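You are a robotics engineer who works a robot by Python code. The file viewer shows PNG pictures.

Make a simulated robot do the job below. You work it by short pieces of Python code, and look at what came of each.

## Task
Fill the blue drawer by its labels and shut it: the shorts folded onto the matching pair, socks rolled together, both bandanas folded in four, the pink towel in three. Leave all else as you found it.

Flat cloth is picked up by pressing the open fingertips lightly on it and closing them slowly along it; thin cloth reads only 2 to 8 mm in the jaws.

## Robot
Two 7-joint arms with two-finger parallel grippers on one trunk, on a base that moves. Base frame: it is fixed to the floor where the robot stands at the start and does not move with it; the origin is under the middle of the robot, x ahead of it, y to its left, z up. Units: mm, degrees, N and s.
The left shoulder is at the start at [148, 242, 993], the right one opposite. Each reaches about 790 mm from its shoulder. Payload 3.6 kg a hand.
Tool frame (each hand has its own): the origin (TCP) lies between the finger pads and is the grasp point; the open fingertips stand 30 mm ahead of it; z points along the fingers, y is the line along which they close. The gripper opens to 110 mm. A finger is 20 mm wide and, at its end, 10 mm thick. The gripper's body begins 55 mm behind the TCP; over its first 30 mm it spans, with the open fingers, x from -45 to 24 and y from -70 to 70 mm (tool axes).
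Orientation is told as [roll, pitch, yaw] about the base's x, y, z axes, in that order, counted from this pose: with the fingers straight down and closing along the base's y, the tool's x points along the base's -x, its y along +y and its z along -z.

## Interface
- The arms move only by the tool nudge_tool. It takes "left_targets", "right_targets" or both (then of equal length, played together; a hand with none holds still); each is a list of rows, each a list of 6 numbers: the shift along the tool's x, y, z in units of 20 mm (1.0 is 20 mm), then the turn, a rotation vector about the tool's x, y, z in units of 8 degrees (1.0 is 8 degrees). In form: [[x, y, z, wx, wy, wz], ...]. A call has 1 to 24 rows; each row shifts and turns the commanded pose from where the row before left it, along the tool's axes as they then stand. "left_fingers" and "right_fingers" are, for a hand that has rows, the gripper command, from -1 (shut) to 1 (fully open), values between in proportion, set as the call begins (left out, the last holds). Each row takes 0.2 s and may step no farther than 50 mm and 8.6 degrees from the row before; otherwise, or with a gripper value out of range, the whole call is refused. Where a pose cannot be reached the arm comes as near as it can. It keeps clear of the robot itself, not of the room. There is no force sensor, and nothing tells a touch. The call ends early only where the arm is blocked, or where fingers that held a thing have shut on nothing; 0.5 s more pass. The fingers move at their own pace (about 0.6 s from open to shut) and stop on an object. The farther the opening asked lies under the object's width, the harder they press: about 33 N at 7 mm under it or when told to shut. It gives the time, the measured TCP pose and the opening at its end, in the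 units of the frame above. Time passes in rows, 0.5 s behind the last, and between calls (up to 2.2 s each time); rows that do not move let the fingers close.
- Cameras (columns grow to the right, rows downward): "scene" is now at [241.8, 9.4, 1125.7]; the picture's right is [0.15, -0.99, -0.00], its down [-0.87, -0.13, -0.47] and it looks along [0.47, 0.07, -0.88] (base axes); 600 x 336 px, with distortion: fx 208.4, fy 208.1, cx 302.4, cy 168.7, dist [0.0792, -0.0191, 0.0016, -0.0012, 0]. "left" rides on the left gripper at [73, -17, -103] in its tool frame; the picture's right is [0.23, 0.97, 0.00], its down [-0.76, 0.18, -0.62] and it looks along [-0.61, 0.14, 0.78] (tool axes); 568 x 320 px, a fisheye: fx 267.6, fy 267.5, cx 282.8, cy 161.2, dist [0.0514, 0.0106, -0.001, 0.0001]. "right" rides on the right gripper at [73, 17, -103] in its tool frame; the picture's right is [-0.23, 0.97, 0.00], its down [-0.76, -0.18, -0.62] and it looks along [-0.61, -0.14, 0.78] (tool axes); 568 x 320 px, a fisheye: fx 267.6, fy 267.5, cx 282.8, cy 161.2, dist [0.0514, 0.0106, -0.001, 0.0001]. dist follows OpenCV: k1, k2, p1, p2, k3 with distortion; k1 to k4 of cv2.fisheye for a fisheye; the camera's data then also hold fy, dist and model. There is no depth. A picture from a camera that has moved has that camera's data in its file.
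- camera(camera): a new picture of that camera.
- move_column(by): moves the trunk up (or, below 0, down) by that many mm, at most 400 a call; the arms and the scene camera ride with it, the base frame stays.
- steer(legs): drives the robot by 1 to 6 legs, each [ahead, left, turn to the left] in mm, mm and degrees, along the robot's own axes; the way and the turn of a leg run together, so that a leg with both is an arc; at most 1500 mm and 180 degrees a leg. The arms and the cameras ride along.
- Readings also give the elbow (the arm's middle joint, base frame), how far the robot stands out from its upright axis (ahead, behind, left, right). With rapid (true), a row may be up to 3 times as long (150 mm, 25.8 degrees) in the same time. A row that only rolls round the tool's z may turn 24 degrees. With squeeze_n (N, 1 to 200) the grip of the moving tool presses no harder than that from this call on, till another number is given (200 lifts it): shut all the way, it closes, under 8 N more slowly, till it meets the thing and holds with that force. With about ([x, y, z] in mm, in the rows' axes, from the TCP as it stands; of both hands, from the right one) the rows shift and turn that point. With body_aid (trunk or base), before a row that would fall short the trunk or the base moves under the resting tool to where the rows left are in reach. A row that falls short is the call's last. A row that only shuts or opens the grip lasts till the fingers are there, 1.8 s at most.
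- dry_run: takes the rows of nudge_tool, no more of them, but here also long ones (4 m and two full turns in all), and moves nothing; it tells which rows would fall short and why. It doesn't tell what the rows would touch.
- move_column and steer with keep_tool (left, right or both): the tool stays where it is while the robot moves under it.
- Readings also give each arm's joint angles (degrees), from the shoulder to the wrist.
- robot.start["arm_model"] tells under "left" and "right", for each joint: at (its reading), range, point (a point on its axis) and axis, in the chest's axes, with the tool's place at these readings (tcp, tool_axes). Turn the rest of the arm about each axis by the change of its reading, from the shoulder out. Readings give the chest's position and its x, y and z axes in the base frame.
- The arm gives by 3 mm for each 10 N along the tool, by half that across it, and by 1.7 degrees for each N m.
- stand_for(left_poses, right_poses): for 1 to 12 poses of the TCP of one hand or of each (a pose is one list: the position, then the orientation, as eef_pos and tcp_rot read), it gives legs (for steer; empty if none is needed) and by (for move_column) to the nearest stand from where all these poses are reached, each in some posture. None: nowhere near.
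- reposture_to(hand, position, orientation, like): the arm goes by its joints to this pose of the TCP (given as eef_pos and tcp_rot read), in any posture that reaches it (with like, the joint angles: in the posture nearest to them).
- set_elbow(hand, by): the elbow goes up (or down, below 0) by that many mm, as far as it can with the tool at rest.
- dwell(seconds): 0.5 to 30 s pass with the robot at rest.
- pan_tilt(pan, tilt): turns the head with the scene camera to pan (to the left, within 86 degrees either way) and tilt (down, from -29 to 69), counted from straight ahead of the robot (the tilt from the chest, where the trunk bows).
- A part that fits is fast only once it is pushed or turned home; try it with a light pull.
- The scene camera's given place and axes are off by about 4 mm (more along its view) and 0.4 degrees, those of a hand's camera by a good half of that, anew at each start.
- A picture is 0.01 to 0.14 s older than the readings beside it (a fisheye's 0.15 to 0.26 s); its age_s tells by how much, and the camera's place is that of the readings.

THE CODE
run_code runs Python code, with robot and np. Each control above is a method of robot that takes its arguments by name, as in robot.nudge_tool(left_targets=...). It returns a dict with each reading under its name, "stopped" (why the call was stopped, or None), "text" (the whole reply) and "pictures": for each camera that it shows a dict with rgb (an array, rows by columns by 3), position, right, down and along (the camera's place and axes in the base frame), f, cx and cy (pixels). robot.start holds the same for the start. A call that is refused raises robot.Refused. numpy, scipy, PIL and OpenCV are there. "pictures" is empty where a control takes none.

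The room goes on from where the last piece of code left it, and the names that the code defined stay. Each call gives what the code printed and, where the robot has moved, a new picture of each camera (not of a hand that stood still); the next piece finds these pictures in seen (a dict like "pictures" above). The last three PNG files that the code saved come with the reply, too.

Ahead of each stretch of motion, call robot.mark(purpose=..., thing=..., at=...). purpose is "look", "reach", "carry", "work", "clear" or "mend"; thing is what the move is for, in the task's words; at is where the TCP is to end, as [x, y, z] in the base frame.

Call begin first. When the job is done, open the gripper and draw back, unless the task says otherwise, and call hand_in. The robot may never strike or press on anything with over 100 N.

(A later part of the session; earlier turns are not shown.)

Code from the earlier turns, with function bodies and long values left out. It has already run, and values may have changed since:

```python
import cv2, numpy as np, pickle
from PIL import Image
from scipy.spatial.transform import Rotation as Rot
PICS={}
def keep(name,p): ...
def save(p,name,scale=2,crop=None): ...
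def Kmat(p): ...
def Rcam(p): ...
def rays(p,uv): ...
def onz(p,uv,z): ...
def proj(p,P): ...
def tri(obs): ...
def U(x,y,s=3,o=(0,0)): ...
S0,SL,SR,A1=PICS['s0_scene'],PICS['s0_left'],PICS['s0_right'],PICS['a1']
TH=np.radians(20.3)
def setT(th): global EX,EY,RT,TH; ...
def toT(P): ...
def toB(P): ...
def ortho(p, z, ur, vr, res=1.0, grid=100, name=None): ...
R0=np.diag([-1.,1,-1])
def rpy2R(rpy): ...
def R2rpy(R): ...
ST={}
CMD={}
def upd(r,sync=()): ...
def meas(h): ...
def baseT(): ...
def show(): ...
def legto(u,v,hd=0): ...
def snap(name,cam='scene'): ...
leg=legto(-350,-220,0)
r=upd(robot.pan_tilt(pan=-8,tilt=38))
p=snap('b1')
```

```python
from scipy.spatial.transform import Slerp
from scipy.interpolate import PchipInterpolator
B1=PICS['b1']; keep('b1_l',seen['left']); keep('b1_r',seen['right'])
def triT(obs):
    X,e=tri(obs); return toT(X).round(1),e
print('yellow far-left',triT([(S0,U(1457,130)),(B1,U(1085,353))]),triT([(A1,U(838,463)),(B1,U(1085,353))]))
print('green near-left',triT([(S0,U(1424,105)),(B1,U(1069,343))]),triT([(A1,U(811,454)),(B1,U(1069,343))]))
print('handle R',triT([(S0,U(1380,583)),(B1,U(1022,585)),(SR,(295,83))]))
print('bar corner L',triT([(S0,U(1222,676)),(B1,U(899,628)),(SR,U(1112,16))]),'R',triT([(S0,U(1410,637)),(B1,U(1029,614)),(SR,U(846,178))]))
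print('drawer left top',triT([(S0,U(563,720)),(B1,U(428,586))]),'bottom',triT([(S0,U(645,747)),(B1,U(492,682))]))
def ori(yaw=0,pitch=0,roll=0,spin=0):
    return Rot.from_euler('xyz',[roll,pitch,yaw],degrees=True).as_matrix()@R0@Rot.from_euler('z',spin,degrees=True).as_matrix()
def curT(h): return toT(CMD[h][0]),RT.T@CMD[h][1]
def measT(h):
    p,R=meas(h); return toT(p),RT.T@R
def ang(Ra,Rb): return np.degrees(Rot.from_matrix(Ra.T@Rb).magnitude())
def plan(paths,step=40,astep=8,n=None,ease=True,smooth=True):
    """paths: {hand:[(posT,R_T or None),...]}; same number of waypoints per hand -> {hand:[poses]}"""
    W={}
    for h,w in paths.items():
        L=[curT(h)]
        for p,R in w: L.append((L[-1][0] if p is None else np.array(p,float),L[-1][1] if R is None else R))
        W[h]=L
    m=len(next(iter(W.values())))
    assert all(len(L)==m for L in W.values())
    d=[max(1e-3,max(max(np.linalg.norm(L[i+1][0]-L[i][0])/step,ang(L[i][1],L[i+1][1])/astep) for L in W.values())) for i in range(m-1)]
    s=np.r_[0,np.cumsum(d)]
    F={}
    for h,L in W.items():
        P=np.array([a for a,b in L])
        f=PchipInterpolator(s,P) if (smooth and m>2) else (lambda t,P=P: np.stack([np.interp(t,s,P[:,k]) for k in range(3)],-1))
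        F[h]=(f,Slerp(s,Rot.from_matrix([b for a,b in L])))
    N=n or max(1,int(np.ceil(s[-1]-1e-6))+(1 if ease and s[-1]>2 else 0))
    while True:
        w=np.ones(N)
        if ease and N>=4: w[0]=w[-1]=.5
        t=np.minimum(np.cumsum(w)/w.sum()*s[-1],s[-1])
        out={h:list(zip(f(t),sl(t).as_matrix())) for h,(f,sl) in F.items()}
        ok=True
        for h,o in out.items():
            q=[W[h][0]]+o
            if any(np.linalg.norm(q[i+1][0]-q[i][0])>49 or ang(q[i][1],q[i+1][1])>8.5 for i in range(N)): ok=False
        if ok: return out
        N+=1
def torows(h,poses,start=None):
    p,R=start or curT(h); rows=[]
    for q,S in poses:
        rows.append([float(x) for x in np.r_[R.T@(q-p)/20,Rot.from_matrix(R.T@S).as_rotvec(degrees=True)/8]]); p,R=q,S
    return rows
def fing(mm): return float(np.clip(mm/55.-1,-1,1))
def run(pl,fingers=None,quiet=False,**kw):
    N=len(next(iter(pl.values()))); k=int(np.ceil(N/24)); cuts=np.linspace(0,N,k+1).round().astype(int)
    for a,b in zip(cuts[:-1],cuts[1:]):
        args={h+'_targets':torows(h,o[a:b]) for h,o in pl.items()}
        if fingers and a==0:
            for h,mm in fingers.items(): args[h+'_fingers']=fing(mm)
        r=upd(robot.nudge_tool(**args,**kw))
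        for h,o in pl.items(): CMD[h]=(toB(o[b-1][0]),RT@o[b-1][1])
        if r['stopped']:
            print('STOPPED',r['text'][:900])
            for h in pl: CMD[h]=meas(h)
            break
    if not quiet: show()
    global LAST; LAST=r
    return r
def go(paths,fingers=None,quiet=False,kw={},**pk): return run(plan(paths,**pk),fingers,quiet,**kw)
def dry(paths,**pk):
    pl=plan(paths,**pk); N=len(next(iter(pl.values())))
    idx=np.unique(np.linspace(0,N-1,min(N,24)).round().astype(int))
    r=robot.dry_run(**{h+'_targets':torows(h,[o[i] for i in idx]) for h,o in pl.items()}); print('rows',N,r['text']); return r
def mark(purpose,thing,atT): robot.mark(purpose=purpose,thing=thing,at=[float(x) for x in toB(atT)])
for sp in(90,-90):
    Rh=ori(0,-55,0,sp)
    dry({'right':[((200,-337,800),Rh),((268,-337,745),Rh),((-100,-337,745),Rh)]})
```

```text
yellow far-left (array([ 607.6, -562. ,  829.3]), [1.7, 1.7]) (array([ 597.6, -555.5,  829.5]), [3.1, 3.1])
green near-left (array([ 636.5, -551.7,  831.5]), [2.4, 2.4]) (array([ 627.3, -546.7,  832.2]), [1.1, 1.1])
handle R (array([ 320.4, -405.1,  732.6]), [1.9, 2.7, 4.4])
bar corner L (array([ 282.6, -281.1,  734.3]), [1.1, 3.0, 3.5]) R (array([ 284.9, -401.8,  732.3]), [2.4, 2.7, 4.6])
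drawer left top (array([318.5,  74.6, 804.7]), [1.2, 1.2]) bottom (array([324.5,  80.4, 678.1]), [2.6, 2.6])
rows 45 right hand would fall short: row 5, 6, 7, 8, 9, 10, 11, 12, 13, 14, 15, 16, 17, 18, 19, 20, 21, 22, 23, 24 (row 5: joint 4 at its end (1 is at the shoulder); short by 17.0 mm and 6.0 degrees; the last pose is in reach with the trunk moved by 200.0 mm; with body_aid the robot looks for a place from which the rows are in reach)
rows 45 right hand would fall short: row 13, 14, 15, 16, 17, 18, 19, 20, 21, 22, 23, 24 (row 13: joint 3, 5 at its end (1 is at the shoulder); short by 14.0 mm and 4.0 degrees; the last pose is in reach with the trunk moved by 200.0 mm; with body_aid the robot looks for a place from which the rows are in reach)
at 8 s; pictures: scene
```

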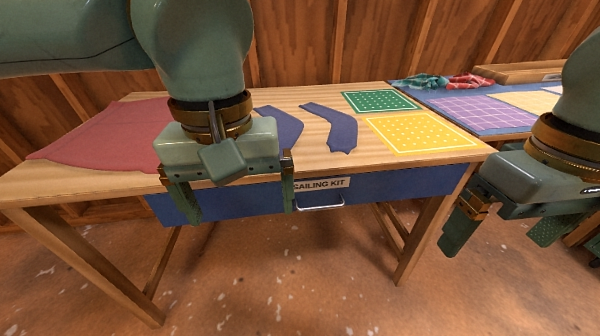

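```python
AM=robot.start['arm_model']
def fk(h,q):
    m=AM[h]; R=np.eye(3); t=np.zeros(3); pts=[];axs=[]
    for a,p,dq in zip(m['axis'],m['point'],np.radians(np.array(q)-m['at'])):
        a=np.array(a)/np.linalg.norm(a); p=np.array(p)
        pts.append(R@p+t); axs.append(R@a)
        Rj=Rot.from_rotvec(a*dq).as_matrix(); t=t+R@(p-Rj@p); R=R@Rj
    return R@np.array(m['tcp'])+t, R@np.array(m['tool_axes']).T, np.array(pts), np.array(axs)
def chestT(): return toT(ST['chest position']), RT.T@np.array(ST['chest axes']).T
for h in('left','right'):
    p,R,_,_=fk(h,ST[h+'_joint angles']); c,C=chestT(); print(c+C@p, measT(h)[0], ang(C@R,measT(h)[1]))
mark('reach','the blue drawer',(38,-495,946))
r=upd(robot.move_column(by=200,keep_tool='both'),('left','right')); show()
for sp in(90,-90):
    Rh=ori(0,-55,0,sp)
    dry({'right':[((200,-341,790),Rh),((272,-341,741),Rh),((-100,-341,741),Rh)]})
```

```text
[ 118.891 -183.855  964.707] [ 119.457 -184.077  964.   ] 0.11926511207254806
[  37.643 -494.53   946.618] [  38.06  -494.626  945.9  ] 0.13038084850331635
t 11.9 stopped None baseT [-351.  -225.3   -0.6] chestT [-301. -224. 1201.] bow 7.8 trunk [-314.0, 449.0] out [530.0, 300.0, 370.0, 570.0]
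  left T [ 118.7 -184.2  963.6] cmd-meas [0. 0. 0.] z [ 0.01  0.   -1.  ] y [0.01 1.   0.  ] open 110.2 elb [  27.   81. 1225.] q [ 104.   17. -106.   95. -112.   90. -130.]
  right T [  37.4 -494.1  944.9] cmd-meas [0. 0. 0.] z [ 0.  0. -1.] y [0. 1. 0.] open 110.2 elb [-112. -727. 1221.] q [ 110.   61. -117.  125. -120.   87. -142.]
rows 46 right hand would fall short: row 8, 9, 10, 11, 12, 13, 14, 15, 16, 17, 18, 19, 20, 21, 22, 23, 24 (row 8: joint 5 at its end (1 is at the shoulder); short by 22.0 mm and 8.0 degrees; another posture of the arm reaches the last pose; with body_aid the robot looks for a place from which the rows are in reach)
rows 46 right hand would fall short: row 10, 11, 12, 13, 14, 15, 16, 17, 18, 19, 20, 21, 22, 23, 24 (row 10: joint 3, 5 at its end (1 is at the shoulder); short by 16.0 mm and 6.0 degrees; another posture of the arm reaches the last pose; with body_aid the robot looks for a place from which the rows are in reach)
at 12 s; pictures: scene
```

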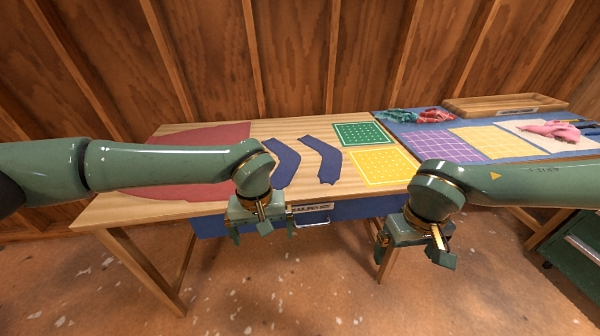

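```python
p=keep('b2',seen['scene']); print(toT(p['position']), ST['head pan, tilt'])
save(p,'b2.png',5,crop=(330,80,600,220))
ortho(p,830,(200,1200),(-2400,500),1.6,name='o1.png')
def track(h,poses,q0=None,chest=None,w=0.3):
    c,C=chest or chestT(); q=np.array(q0 if q0 is not None else ST[h+'_joint angles'],float); rg=np.array(AM[h]['range']); out=[]
    for P,R in poses:
        Pc=C.T@(P-c); Rc=C.T@R
        for it in range(30):
            p,S,pts,ax=fk(h,q)
            e=np.r_[(Pc-p)/300,Rot.from_matrix(Rc@S.T).as_rotvec()]
            J=np.r_[np.cross(ax,p-pts).T/300,ax.T]
            Ji=J.T@np.linalg.inv(J@J.T+1e-3*np.eye(6)); dq=Ji@e
            x=(q-rg.mean(1))/(np.diff(rg,axis=1)[:,0]/2)
            if it<5: dq+=(np.eye(7)-np.linalg.pinv(J)@J)@(-w*0.1*x**5)
            q=np.clip(q+np.degrees(np.clip(dq,-.2,.2)),rg[:,0]+2,rg[:,1]-2)
            if it>5 and np.linalg.norm(e)<1e-3: break
        p,S,pts,ax=fk(h,q); out.append((q.copy(),np.linalg.norm(Pc-p),ang(S,Rc),c+pts@C.T))
    return out
for sp in(90,-90):
  for pit in (-30,-40,-55):
    Rh=ori(0,pit,0,sp)
    pl=plan({'right':[((200,-341,790),Rh),((272,-341,741),Rh),((-100,-341,741),Rh)]})['right']
    o=track('right',pl); print(sp,pit,max(a[1] for a in o).round(1))
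    for a in o[::8]+[o[-1]]: print('   ',a[0].round(0),round(a[1],1),a[3][3].round(0))
```

```text
[-190.799 -236.494 1367.2  ] [-7.9, 38.0]
90 -30 115.5
    [ 108.   60. -116.  125. -121.   86. -139.] 0.0 [-110. -725. 1218.]
    [  92.   49. -106.  123. -137.   79.  -88.] 0.0 [ -61. -683. 1169.]
    [  80.   35. -103.  106. -156.   75.  -49.] 0.0 [ -28. -622. 1108.]
    [  73.   15. -105.   62. -151.   54.  -31.] 0.0 [  -9. -522. 1061.]
    [  75.   17. -111.   69. -154.   55.  -22.] 0.0 [  -7. -532. 1068.]
    [  94.    2. -145.  114. -162.   73.   41.] 41.8 [  26. -461. 1152.]
    [  93.  -21. -145.  128. -162.   87.   68.] 100.7 [  -1. -340. 1152.]
90 -40 123.2
    [ 108.   61. -116.  126. -121.   86. -139.] 0.0 [-111. -726. 1218.]
    [  92.   51. -106.  126. -141.   77.  -87.] 0.0 [ -71. -693. 1168.]
    [  88.   35. -115.  111. -162.   69.  -35.] 4.9 [ -22. -626. 1139.]
    [  91.    7. -143.   75. -161.   46.   20.] 0.0 [  22. -489. 1137.]
    [  84.    9. -137.   70. -162.   46.   14.] 1.5 [  14. -496. 1106.]
    [  95.   -5. -145.  110. -162.   76.   49.] 79.2 [  24. -422. 1162.]
    [  89.  -21. -145.  126. -162.  100.   67.] 82.8 [  -5. -340. 1133.]
90 -55 158.9
    [ 108.   61. -116.  126. -121.   86. -139.] 0.0 [-112. -727. 1218.]
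    [  90.   55. -106.  130. -145.   73.  -87.] 0.0 [ -87. -706. 1165.]
    [ 109.   20. -145.  119. -162.   61.    6.] 38.0 [  13. -559. 1233.]
    [  96.   -2. -145.   89. -162.   66.   45.] 62.8 [  27. -441. 1168.]
    [  86.   -2. -145.   69. -162.   55.   43.] 42.0 [  16. -443. 1113.]
    [  98.  -20. -145.  108. -162.   84.   62.] 158.9 [   5. -347. 1173.]
    [  82.  -21. -145.  120. -162.  118.   64.] 65.1 [ -14. -340. 1100.]
-90 -30 115.4
    [ 109.   60. -117.  125. -121.   87. -142.] 0.0 [-107. -723. 1221.]
    [ 106.   37. -122.  121. -135.   81. -148.] 0.0 [ -21. -634. 1221.]
    [ 103.   18. -134.  104. -142.   64. -161.] 0.0 [  19. -545. 1208.]
    [  93.    0. -145.   63. -122.   29. -170.] 48.4 [  24. -452. 1147.]
    [  91.    4. -145.   69. -137.   35. -170.] 13.2 [  23. -472. 1137.]
    [  94.    2. -145.  114. -162.   73. -139.] 41.6 [  26. -461. 1152.]
    [  93.  -21. -145.  128. -162.   87. -112.] 100.6 [  -1. -340. 1152.]
-90 -40 123.2
    [ 109.   60. -117.  126. -122.   87. -142.] 0.0 [-107. -723. 1221.]
    [ 107.   36. -123.  124. -140.   84. -143.] 0.0 [ -20. -631. 1225.]
    [ 104.   16. -136.  109. -153.   71. -150.] 0.0 [  20. -537. 1212.]
    [  92.    6. -145.   76. -160.   46. -158.] 0.0 [  23. -484. 1142.]
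    [  87.    5. -145.   70. -160.   43. -158.] 0.0 [  19. -479. 1120.]
    [  95.   -5. -145.  110. -162.   76. -131.] 78.9 [  24. -423. 1162.]
    [  89.  -21. -145.  126. -162.  100. -113.] 82.7 [  -5. -340. 1133.]
-90 -55 158.4
    [ 109.   60. -117.  126. -122.   87. -141.] 0.0 [-107. -723. 1221.]
    [ 108.   34. -125.  127. -146.   88. -136.] 0.0 [ -16. -624. 1231.]
    [ 109.    7. -145.  113. -162.   77. -131.] 1.8 [  26. -492. 1235.]
    [  97.   -2. -145.   89. -162.   66. -135.] 63.3 [  27. -440. 1169.]
    [  86.   -2. -145.   69. -162.   55. -137.] 41.8 [  16. -443. 1113.]
    [  97.  -20. -145.  108. -162.   84. -118.] 158.4 [   5. -348. 1173.]
    [  82.  -21. -145.  120. -162.  118. -116.] 65.0 [ -14. -340. 1100.]
at 12 s; pictures: b2.png, o1.png
```

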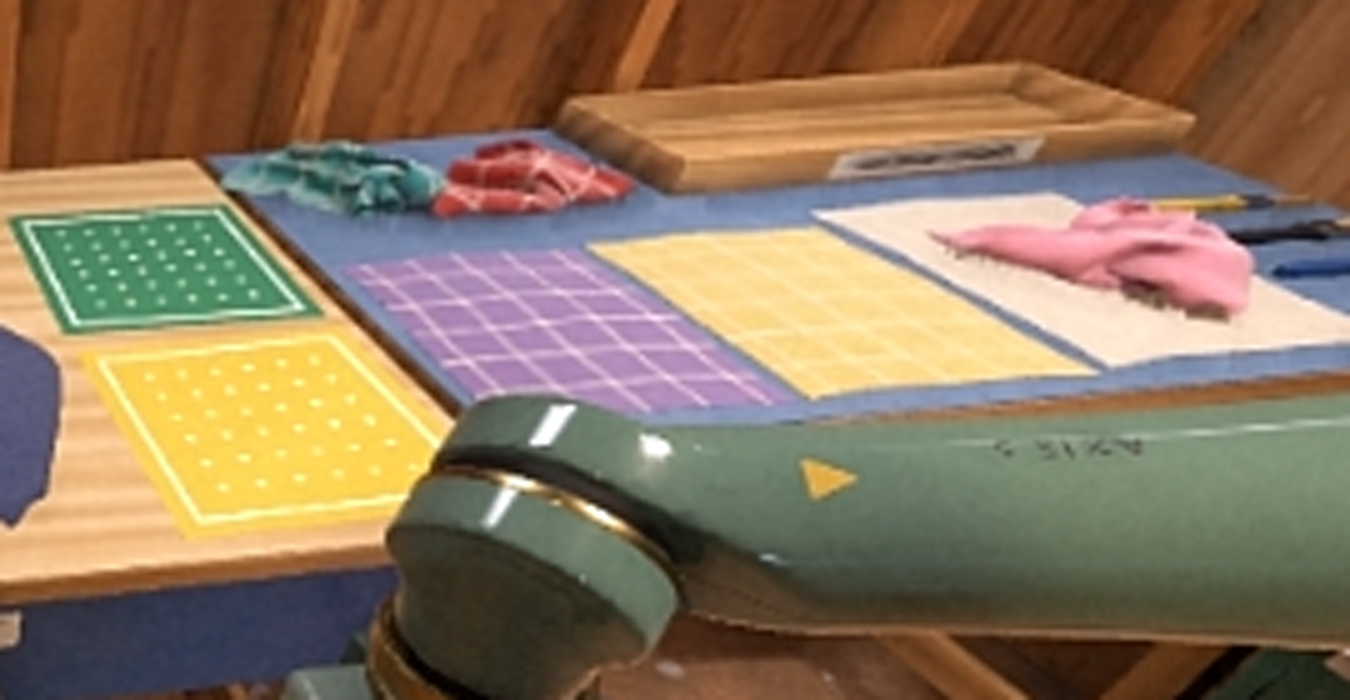

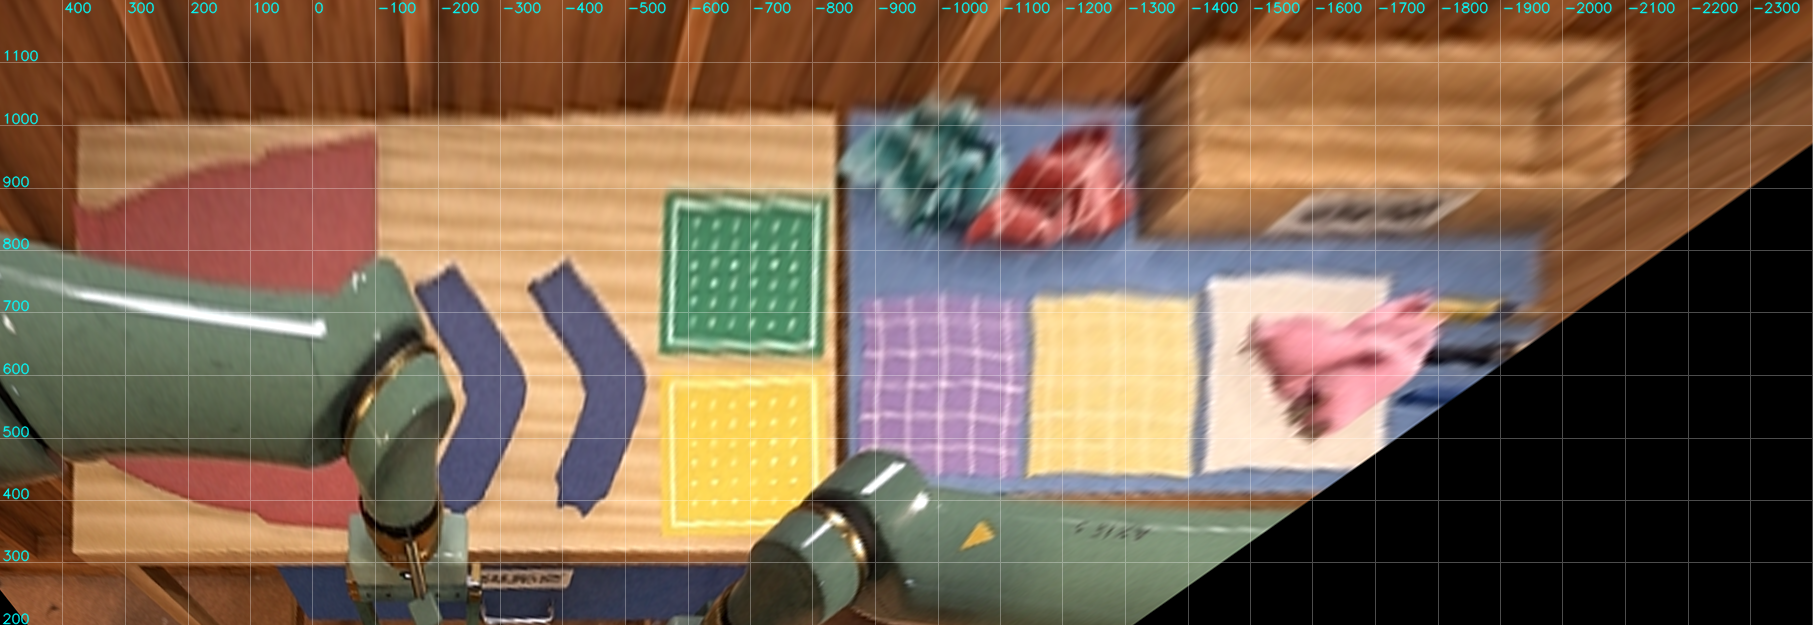

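```python
def flip(q):
    q=np.array(q,float).copy(); q[4]=(q[4]+360)%360-180; q[5]=-q[5]; q[6]=(q[6]+360)%360-180; return q
qf=flip(ST['right_joint angles']); print(qf, fk('right',qf)[0], fk('right',ST['right_joint angles'])[0])
for sp in(90,-90):
  for pit in (-45,-60):
    Rh=ori(0,pit,0,sp)
    pl=plan({'right':[((200,-341,790),Rh),((272,-341,741),Rh),((-100,-341,741),Rh)]})['right']
    o=track('right',pl,qf,w=1); print(sp,pit,max(a[1] for a in o).round(1))
    for a in o[::8]+[o[-1]]: print('   ',a[0].round(0),round(a[1],1),a[3][3].round(0))
```

```text
[ 109.5   61.  -116.9  125.3   59.7  -86.8   38.1] [ 496.319 -312.819 -125.962] [ 371.636 -267.668 -207.196]
90 -45 0.0
    [ 103.   62. -109.  126.  109.  -90.   92.] 0.0 [-115. -729. 1204.]
    [ 81.  54. -94. 127.  81. -83. 134.] 0.0 [ -87. -701. 1135.]
    [ 46.  37. -66. 113.  48. -88. 158.] 0.0 [-111. -632.  997.]
    [ 26.   2. -28.  78.   5. -63. 140.] 0.0 [-160. -465.  911.]
    [ 25.  -5. -18.  70.  -3. -54. 130.] 0.0 [-164. -430.  911.]
    [-10.  -4. -20. 107. -10. -58. 128.] 0.0 [-350. -431.  894.]
    [-39.  -3. -23. 120. -31. -42. 132.] 0.0 [-492. -437.  966.]
90 -60 0.0
    [ 103.   62. -109.  126.  109.  -90.   92.] 0.0 [-116. -730. 1204.]
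    [ 79.  57. -92. 131.  76. -79. 130.] 0.0 [-105. -714. 1134.]
    [ 39.  41. -63. 120.  36. -81. 151.] 0.0 [-141. -650.  990.]
    [ 13.   1. -25.  90. -16. -49. 141.] 0.0 [-228. -459.  890.]
    [ 23. -10. -10.  64. -28. -28. 129.] 0.0 [-177. -406.  910.]
    [ -4. -10. -13.  93. -27. -31. 125.] 0.0 [-317. -405.  893.]
    [-46. -20.  -9. 112. -52.  -0. 120.] 0.0 [-501. -353. 1002.]
-90 -45 0.0
    [ 103.   61. -110.  126.  109.  -91.   90.] 0.0 [-110. -726. 1206.]
    [  88.   42. -102.  125.   90. -105.   88.] 0.0 [ -39. -654. 1150.]
    [  74.   31. -100.  110.   59. -100.   57.] 0.0 [ -29. -603. 1080.]
    [ 64.  22. -97.  78.  28. -64.  17.] 0.0 [ -38. -560. 1030.]
    [ 56.  19. -86.  70.  22. -59.   8.] 0.0 [ -56. -544.  998.]
    [ 33.  32. -81. 107.  10. -86.  21.] 0.0 [-162. -607.  947.]
    [ 11.  36. -84. 120.  -8. -99.  30.] 0.0 [-266. -624.  929.]
-90 -60 0.0
    [ 103.   61. -110.  126.  109.  -91.   91.] 0.0 [-110. -726. 1206.]
    [  90.   41. -104.  128.   88. -109.   97.] 0.0 [ -36. -652. 1156.]
    [  75.   30. -105.  115.   56. -111.   74.] 0.0 [ -26. -599. 1082.]
    [  65.   26. -106.   90.   11.  -78.   41.] 0.0 [ -44. -578. 1031.]
    [ 55.  17. -93.  64.  -2. -57.  29.] 0.0 [ -59. -531.  991.]
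    [ 37.  28. -83.  93.  -9. -77.  29.] 0.0 [-142. -588.  948.]
    [  7.  34. -85. 112. -30. -96.  37.] 0.0 [-287. -616.  924.]
at 12 s; pictures: none, as the robot has not moved
```

```python
def ik(h,P,R,q0,chest=None,w=1):
    o=track(h,[(np.array(P,float),R)]*12,q0,chest,w); return o[-1]
def repost(h,P,R,like=None):
    kw={} if like is None else {'like':[float(x) for x in like]}
    r=upd(robot.reposture_to(hand=h,position=[float(x) for x in toB(P)],orientation=[float(x) for x in R2rpy(RT@R)],**kw),(h,)); show(); return r
mark('clear','the blue drawer',(60,130,1000))
go({'left':[((60,130,1000),None)]},step=48)
Rh=ori(0,-55,0,-90)
o=ik('right',(130,-370,850),Rh,[74,31,-100,110,59,-100,57]); print(o[:3])
mark('reach','the blue drawer',(130,-370,850))
repost('right',(130,-370,850),Rh,o[0])
dry({'right':[((215,-341,780),Rh),((272,-341,741),Rh),((-100,-341,741),Rh)]})
```

```text
t 14.1 stopped None baseT [-351.  -225.3   -0.6] chestT [-301. -223. 1201.] bow 7.8 trunk [-314.0, 449.0] out [450.0, 300.0, 600.0, 570.0]
  left T [  58.8  130.1 1000.6] cmd-meas [ 1.2 -0.1 -0.6] z [ 0.01 -0.   -1.  ] y [ 0.01  1.   -0.  ] open 110.2 elb [-166.  309. 1232.] q [ 122.   73. -119.  119. -117.   98. -166.]
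  right T [  38.  -494.3  946. ] cmd-meas [-0.6  0.2 -1.1] z [ 0.  0. -1.] y [0. 1. 0.] open 110.2 elb [-114. -728. 1221.] q [ 110.   61. -117.  125. -120.   87. -142.]
(array([ 55.699,  39.663, -91.02 , 116.775,  19.418, -91.831,  29.573]), np.float64(3.41386249283917e-09), np.float64(1.4624335153255232e-07))
t 18.0 stopped None baseT [-351.  -225.3   -0.6] chestT [-301. -223. 1201.] bow 7.8 trunk [-314.0, 449.0] out [540.0, 300.0, 600.0, 480.0]
  left T [  59.   130.1 1000.5] cmd-meas [ 1.  -0.1 -0.5] z [ 0. -0. -1.] y [ 0.01  1.   -0.  ] open 110.2 elb [-166.  309. 1232.] q [ 122.   73. -119.  119. -117.   98. -166.]
  right T [ 130.  -370.   849.4] cmd-meas [0. 0. 0.] z [ 0.82  0.   -0.57] y [-0.57 -0.   -0.82] open 110.2 elb [-102. -644. 1016.] q [ 52.  40. -87. 117.  18. -91.  27.]
rows 28 every row is in reach
at 18 s; pictures: scene, right, left
```

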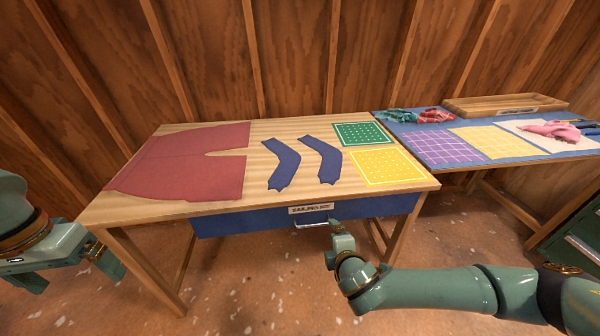

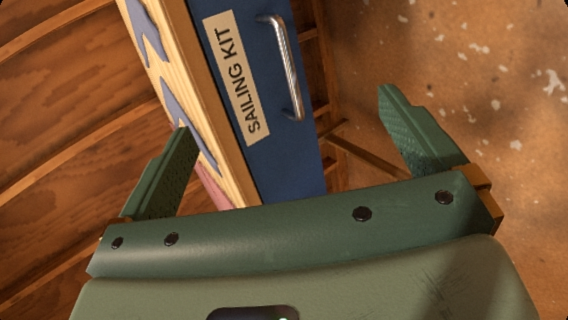

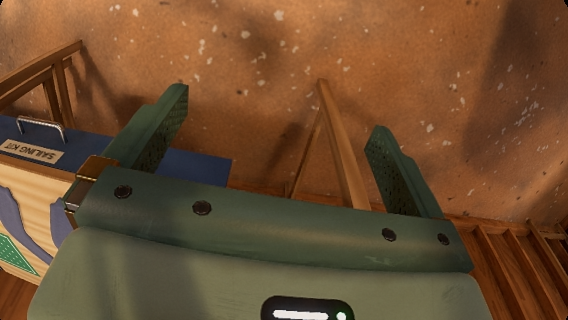

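```python
keep('b3',seen['scene']);keep('b3_r',seen['right']);keep('b3_l',seen['left'])
def overlay(p,pts,name,scale=3,crop=None,lines=(),col=(0,255,0)):
    im=p['rgb']; o=np.array([0,0])
    if crop: im=im[crop[1]:crop[3],crop[0]:crop[2]]; o=np.array(crop[:2])
    im=cv2.resize(np.ascontiguousarray(im),None,fx=scale,fy=scale,interpolation=cv2.INTER_CUBIC)
    f=lambda P:((proj(p,toB(np.array(P,float).reshape(-1,3)))-o+.5)*scale-.5)
    if len(pts):
        for i,q in enumerate(f(pts)):
            if abs(q).max()<5000: cv2.circle(im,tuple(int(round(x)) for x in q),3,col,-1,cv2.LINE_AA); cv2.putText(im,str(i),(int(q[0])+5,int(q[1])-5),0,.5,col,1,cv2.LINE_AA)
    for L in lines:
        L=np.array(L,float)
        for a,b in zip(L[:-1],L[1:]):
            q=f(np.linspace(a,b,20)); q=q[np.abs(q).max(1)<5000]
            if len(q)>1: cv2.polylines(im,[q.round().astype(np.int32)],False,col,1,cv2.LINE_AA)
    Image.fromarray(im).save(name)
H=[(319,-277,734),(280,-277,734),(280,-405,734),(319,-405,734)]
overlay(PICS['b3_r'],H,'v1.png',4,(150,0,400,200),[H])
overlay(PICS['b3_l'],H,'v2.png',6,(0,90,120,190),[H])
ortho(PICS['b3'],830,(250,1100),(-900,500),1.0,name='o1.png');
```

```text
at 18 s; pictures: v1.png, v2.png, o1.png
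```

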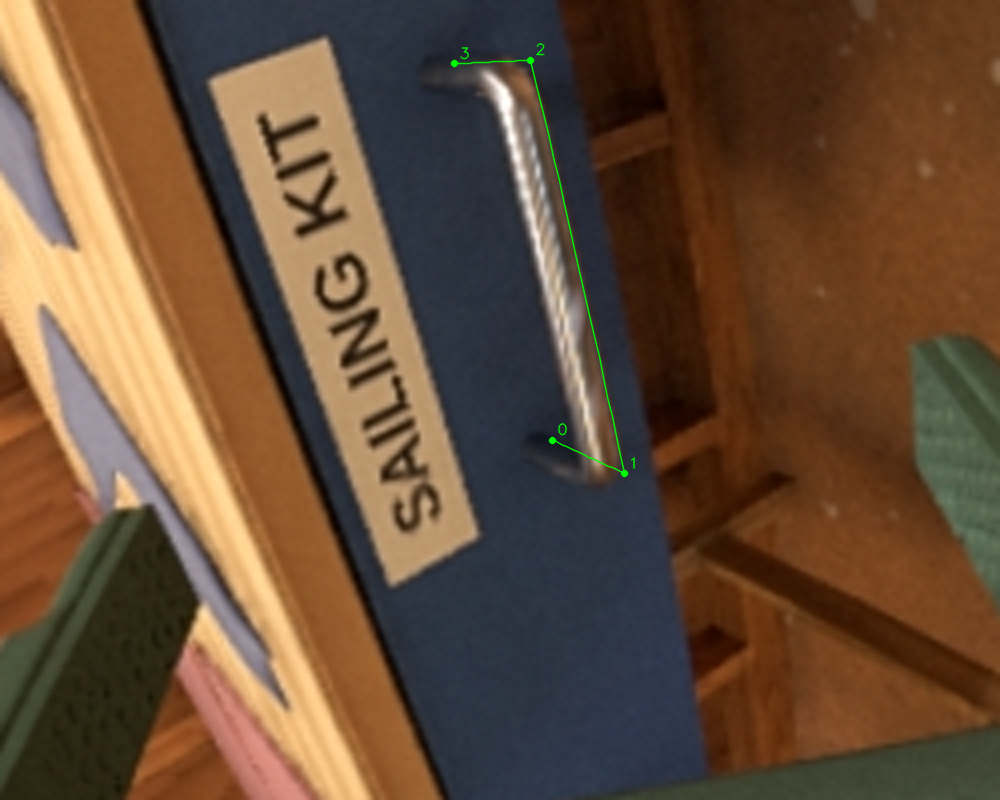

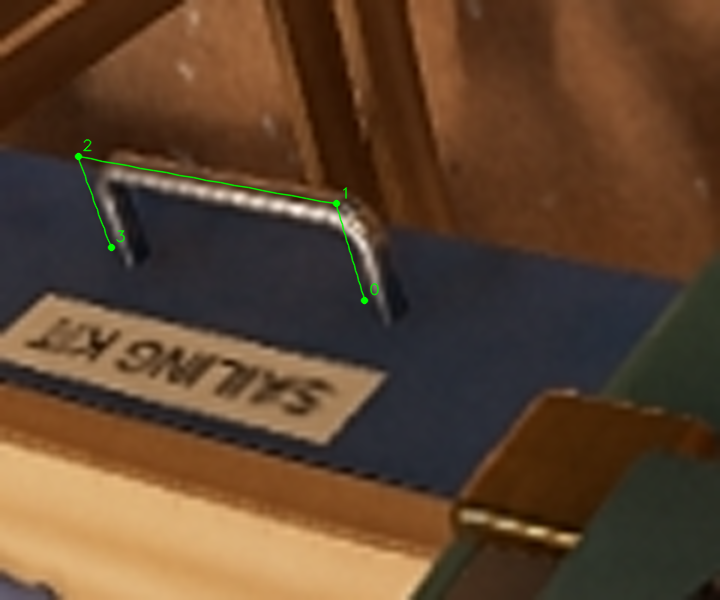

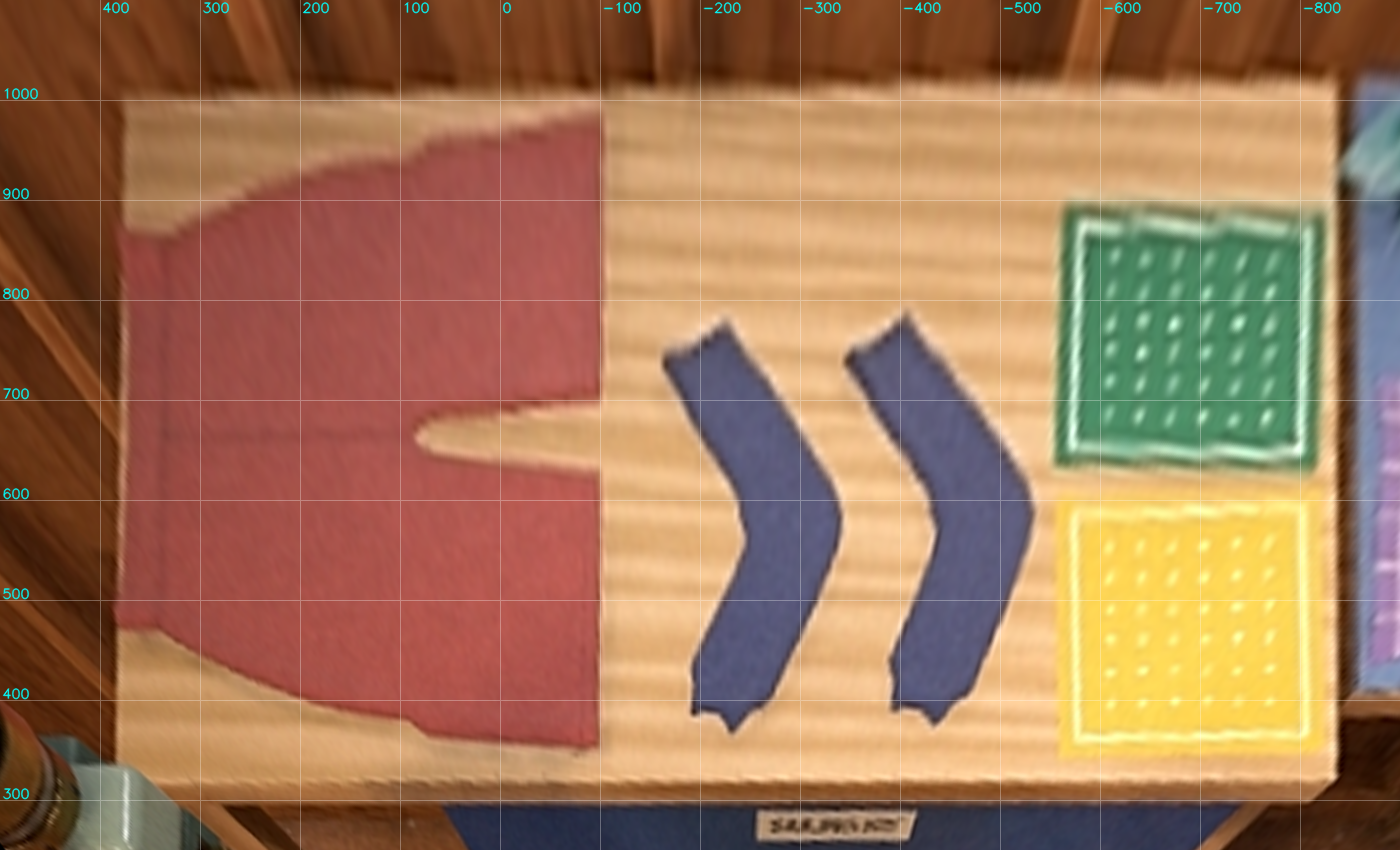

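```python
r_,l_=PICS['b3_r'],PICS['b3_l']
for a,b in [((425,75),(136,258)),((512,78),(105,165)),((602,480),(362,212)),((530,452),(398,315))]:
    print(triT([(r_,U(*a,4,(150,0))),(l_,U(*b,6,(0,90)))]))
for a,b in [((210,78),(-5,358)),((328,38),(50,293)),((480,538),(387,374)),((390,587),(328,445))]:
    print(triT([(r_,U(*a,4,(150,0))),(l_,U(*b,6,(0,90)))]))
```

```text
(array([ 329.3, -401.2,  732.9]), [5.4, 5.4])
(array([ 288.1, -399.3,  731.5]), [3.7, 3.7])
(array([ 287.5, -271.1,  733. ]), [4.2, 4.2])
(array([ 329.1, -268.4,  733.3]), [4.4, 4.4])
(array([ 332. , -421. ,  795.2]), [5.3, 5.3])
(array([ 327.8, -421.1,  761. ]), [4.5, 4.5])
(array([ 326.5, -250. ,  763.5]), [3.3, 3.3])
(array([ 327.8, -250. ,  799.3]), [4.0, 4.0])
at 18 s; pictures: none, as the robot has not moved
```

```python
G=np.array([279,-336,740.]); zt=Rh[:,2]
mark('reach','the blue drawer',G)
go({'right':[(G-zt*60,Rh),(G,Rh)]},fingers={'right':42},step=35,quiet=True)
def grip(h,mm,n=1,**kw):
    hs=[h] if isinstance(h,str) else list(h)
    return run({x:[curT(x)]*n for x in hs},{x:mm for x in hs},**kw)
grip('right',0)
```

```text
t 20.7 stopped None baseT [-350.9 -225.4   -0.6] chestT [-300. -223. 1200.] bow 7.8 trunk [-314.0, 449.0] out [660.0, 300.0, 600.0, 360.0]
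  left T [  59.2  130.1 1000.3] cmd-meas [ 0.8 -0.1 -0.3] z [ 0. -0. -1.] y [ 0.01  1.   -0.  ] open 110.2 elb [-166.  309. 1231.] q [ 122.   73. -119.  119. -117.   98. -166.]
  right T [ 281.5 -336.3  742.9] cmd-meas [-2.5  0.3 -2.9] z [ 0.82 -0.   -0.57] y [-0.57  0.   -0.82] open 11.5 elb [ -43. -517. 1003.] q [ 59.  14. -94.  59.   7. -52.  22.]
at 21 s; pictures: scene, right
```

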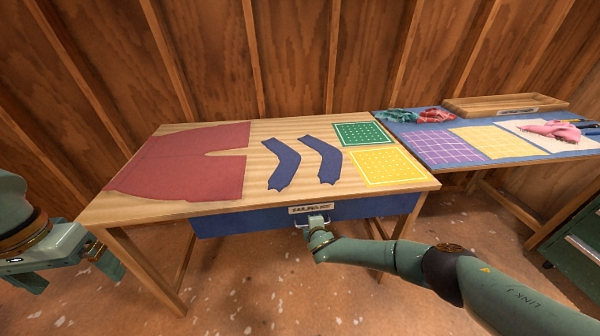

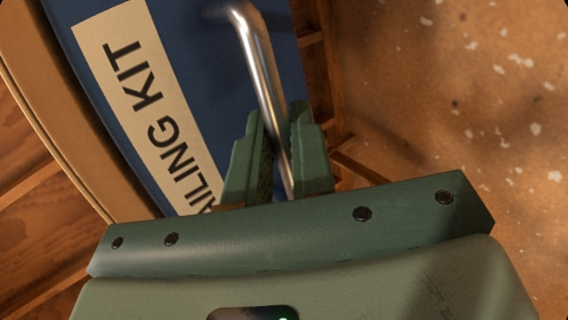

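```python
mark('work','the blue drawer',(20,-337,743))
go({'right':[((20,-337,743),Rh)]},step=25)
r=upd(robot.pan_tilt(pan=-12,tilt=52))
p=snap('c1'); save(p,'c1.png',3)
```

```text
t 23.5 stopped None baseT [-351.  -225.3   -0.6] chestT [-299. -223. 1200.] bow 7.9 trunk [-314.0, 449.0] out [460.0, 300.0, 600.0, 440.0]
  left T [  60.2  129.8 1000. ] cmd-meas [-0.2  0.2  0. ] z [ 0. -0. -1.] y [ 0.01  1.   -0.  ] open 110.2 elb [-166.  309. 1231.] q [ 122.   73. -119.  119. -117.   98. -166.]
  right T [  27.5 -336.7  743.7] cmd-meas [-7.5 -0.3 -0.7] z [ 0.82 -0.01 -0.57] y [-0.57  0.   -0.82] open 11.5 elb [-164. -607.  945.] q [ 34.  32. -93. 108.  -3. -95.  38.]
at 25 s; pictures: scene, right, c1.png
```

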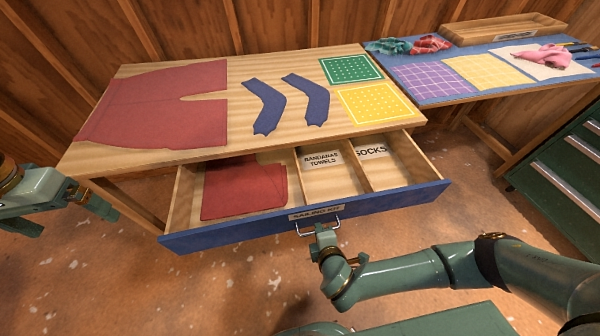

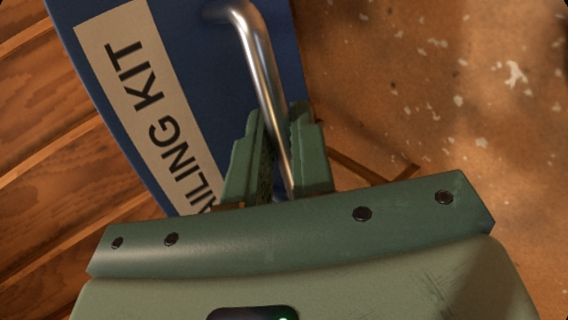

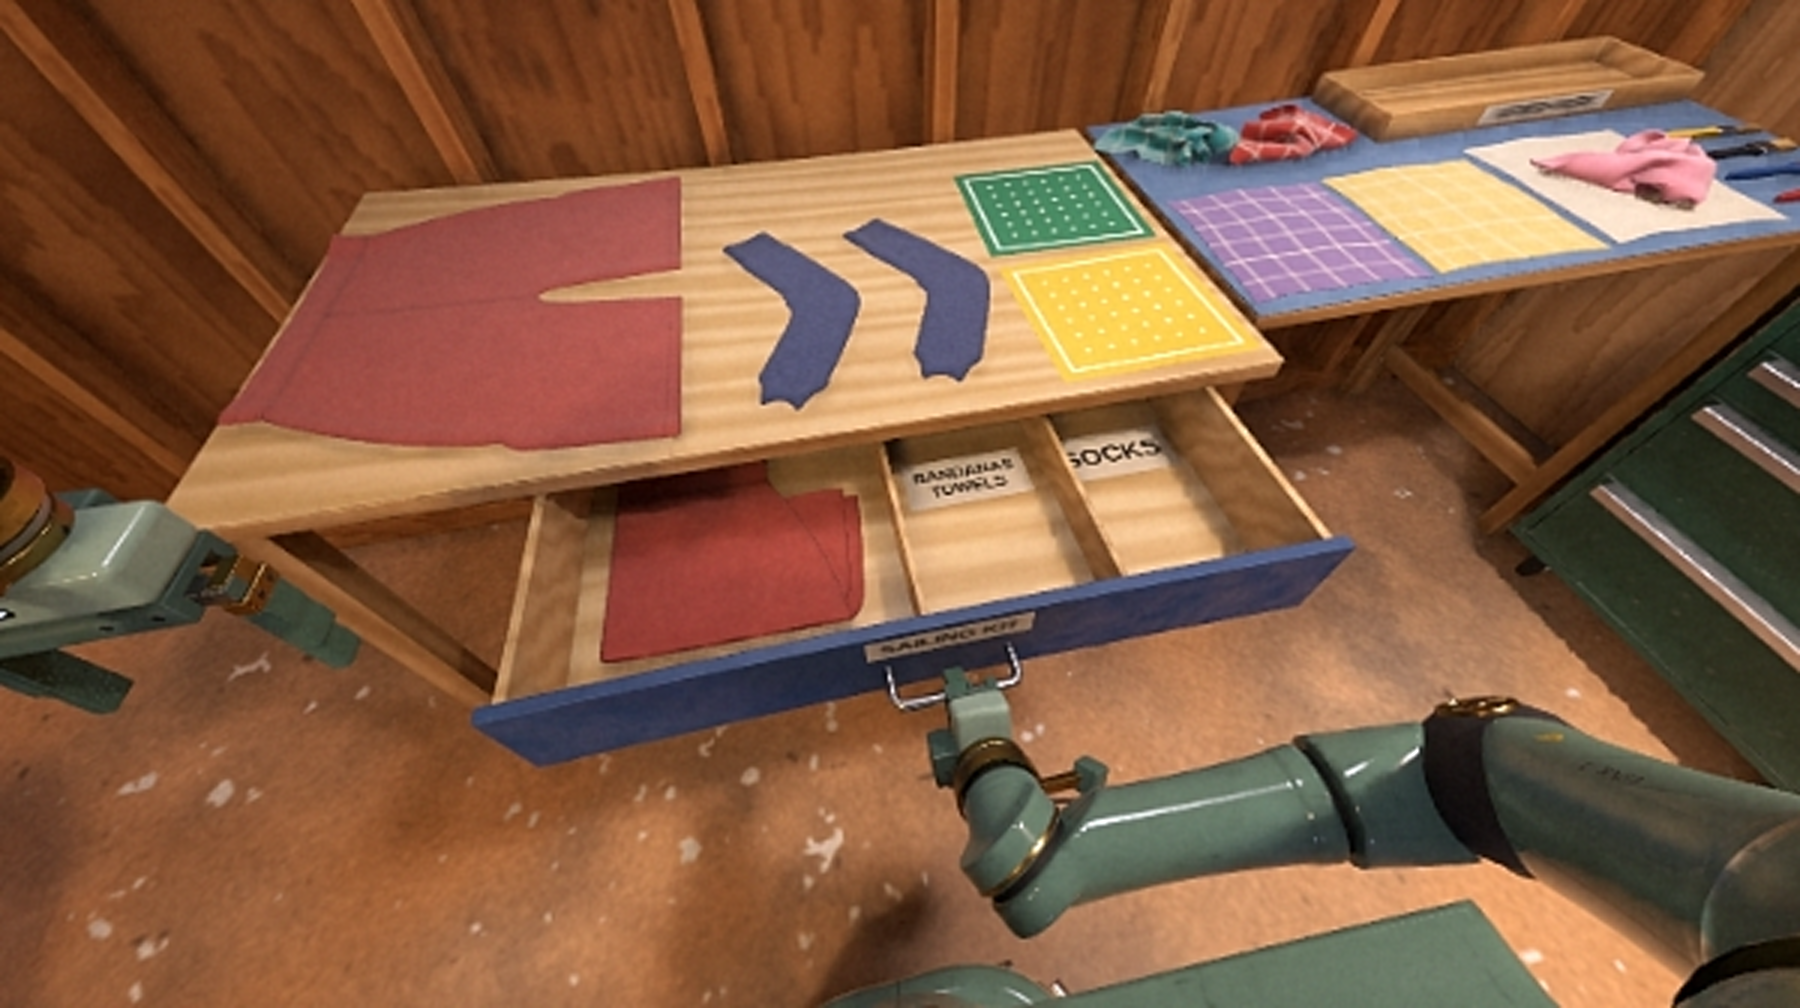

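```python
mark('work','the blue drawer',(-80,-337,743))
for u in(-5,-30,-55,-80):
    go({'right':[((u,-337,743),Rh)]},n=2,quiet=True)
    lag=measT('right')[0][0]-u; print(u,measT('right')[0],lag,ST['right_opening'])
    if lag>13 or ST['stopped']: break
show()
p=snap('c2'); save(p,'c2.png',3)
ortho(p,690,(-100,550),(-850,150),.6,grid=50,name='o1.png');
```

```text
-5 [   3.623 -336.668  743.5  ] 8.622987520561134 11.5
-30 [ -21.762 -336.98   743.4  ] 8.237905340942511 11.5
-55 [ -46.435 -336.81   743.3  ] 8.564622584731147 11.5
-80 [ -72.22  -336.761  742.8  ] 7.779983068121268 11.5
t 27.6 stopped None baseT [-351.  -225.3   -0.6] chestT [-299. -223. 1200.] bow 7.9 trunk [-314.0, 449.0] out [460.0, 300.0, 600.0, 450.0]
  left T [  59.9  129.7 1000.2] cmd-meas [ 0.1  0.3 -0.2] z [ 0. -0. -1.] y [ 0.01  1.   -0.  ] open 110.2 elb [-166.  309. 1232.] q [ 122.   73. -119.  119. -117.   98. -166.]
  right T [ -72.2 -336.8  742.8] cmd-meas [-7.8 -0.2  0.2] z [ 0.83 -0.01 -0.56] y [-0.56  0.   -0.83] open 11.5 elb [-218. -613.  930.] q [  22.   33.  -97.  114.  -11. -106.   44.]
at 28 s; pictures: scene, right, c2.png, o1.png
```

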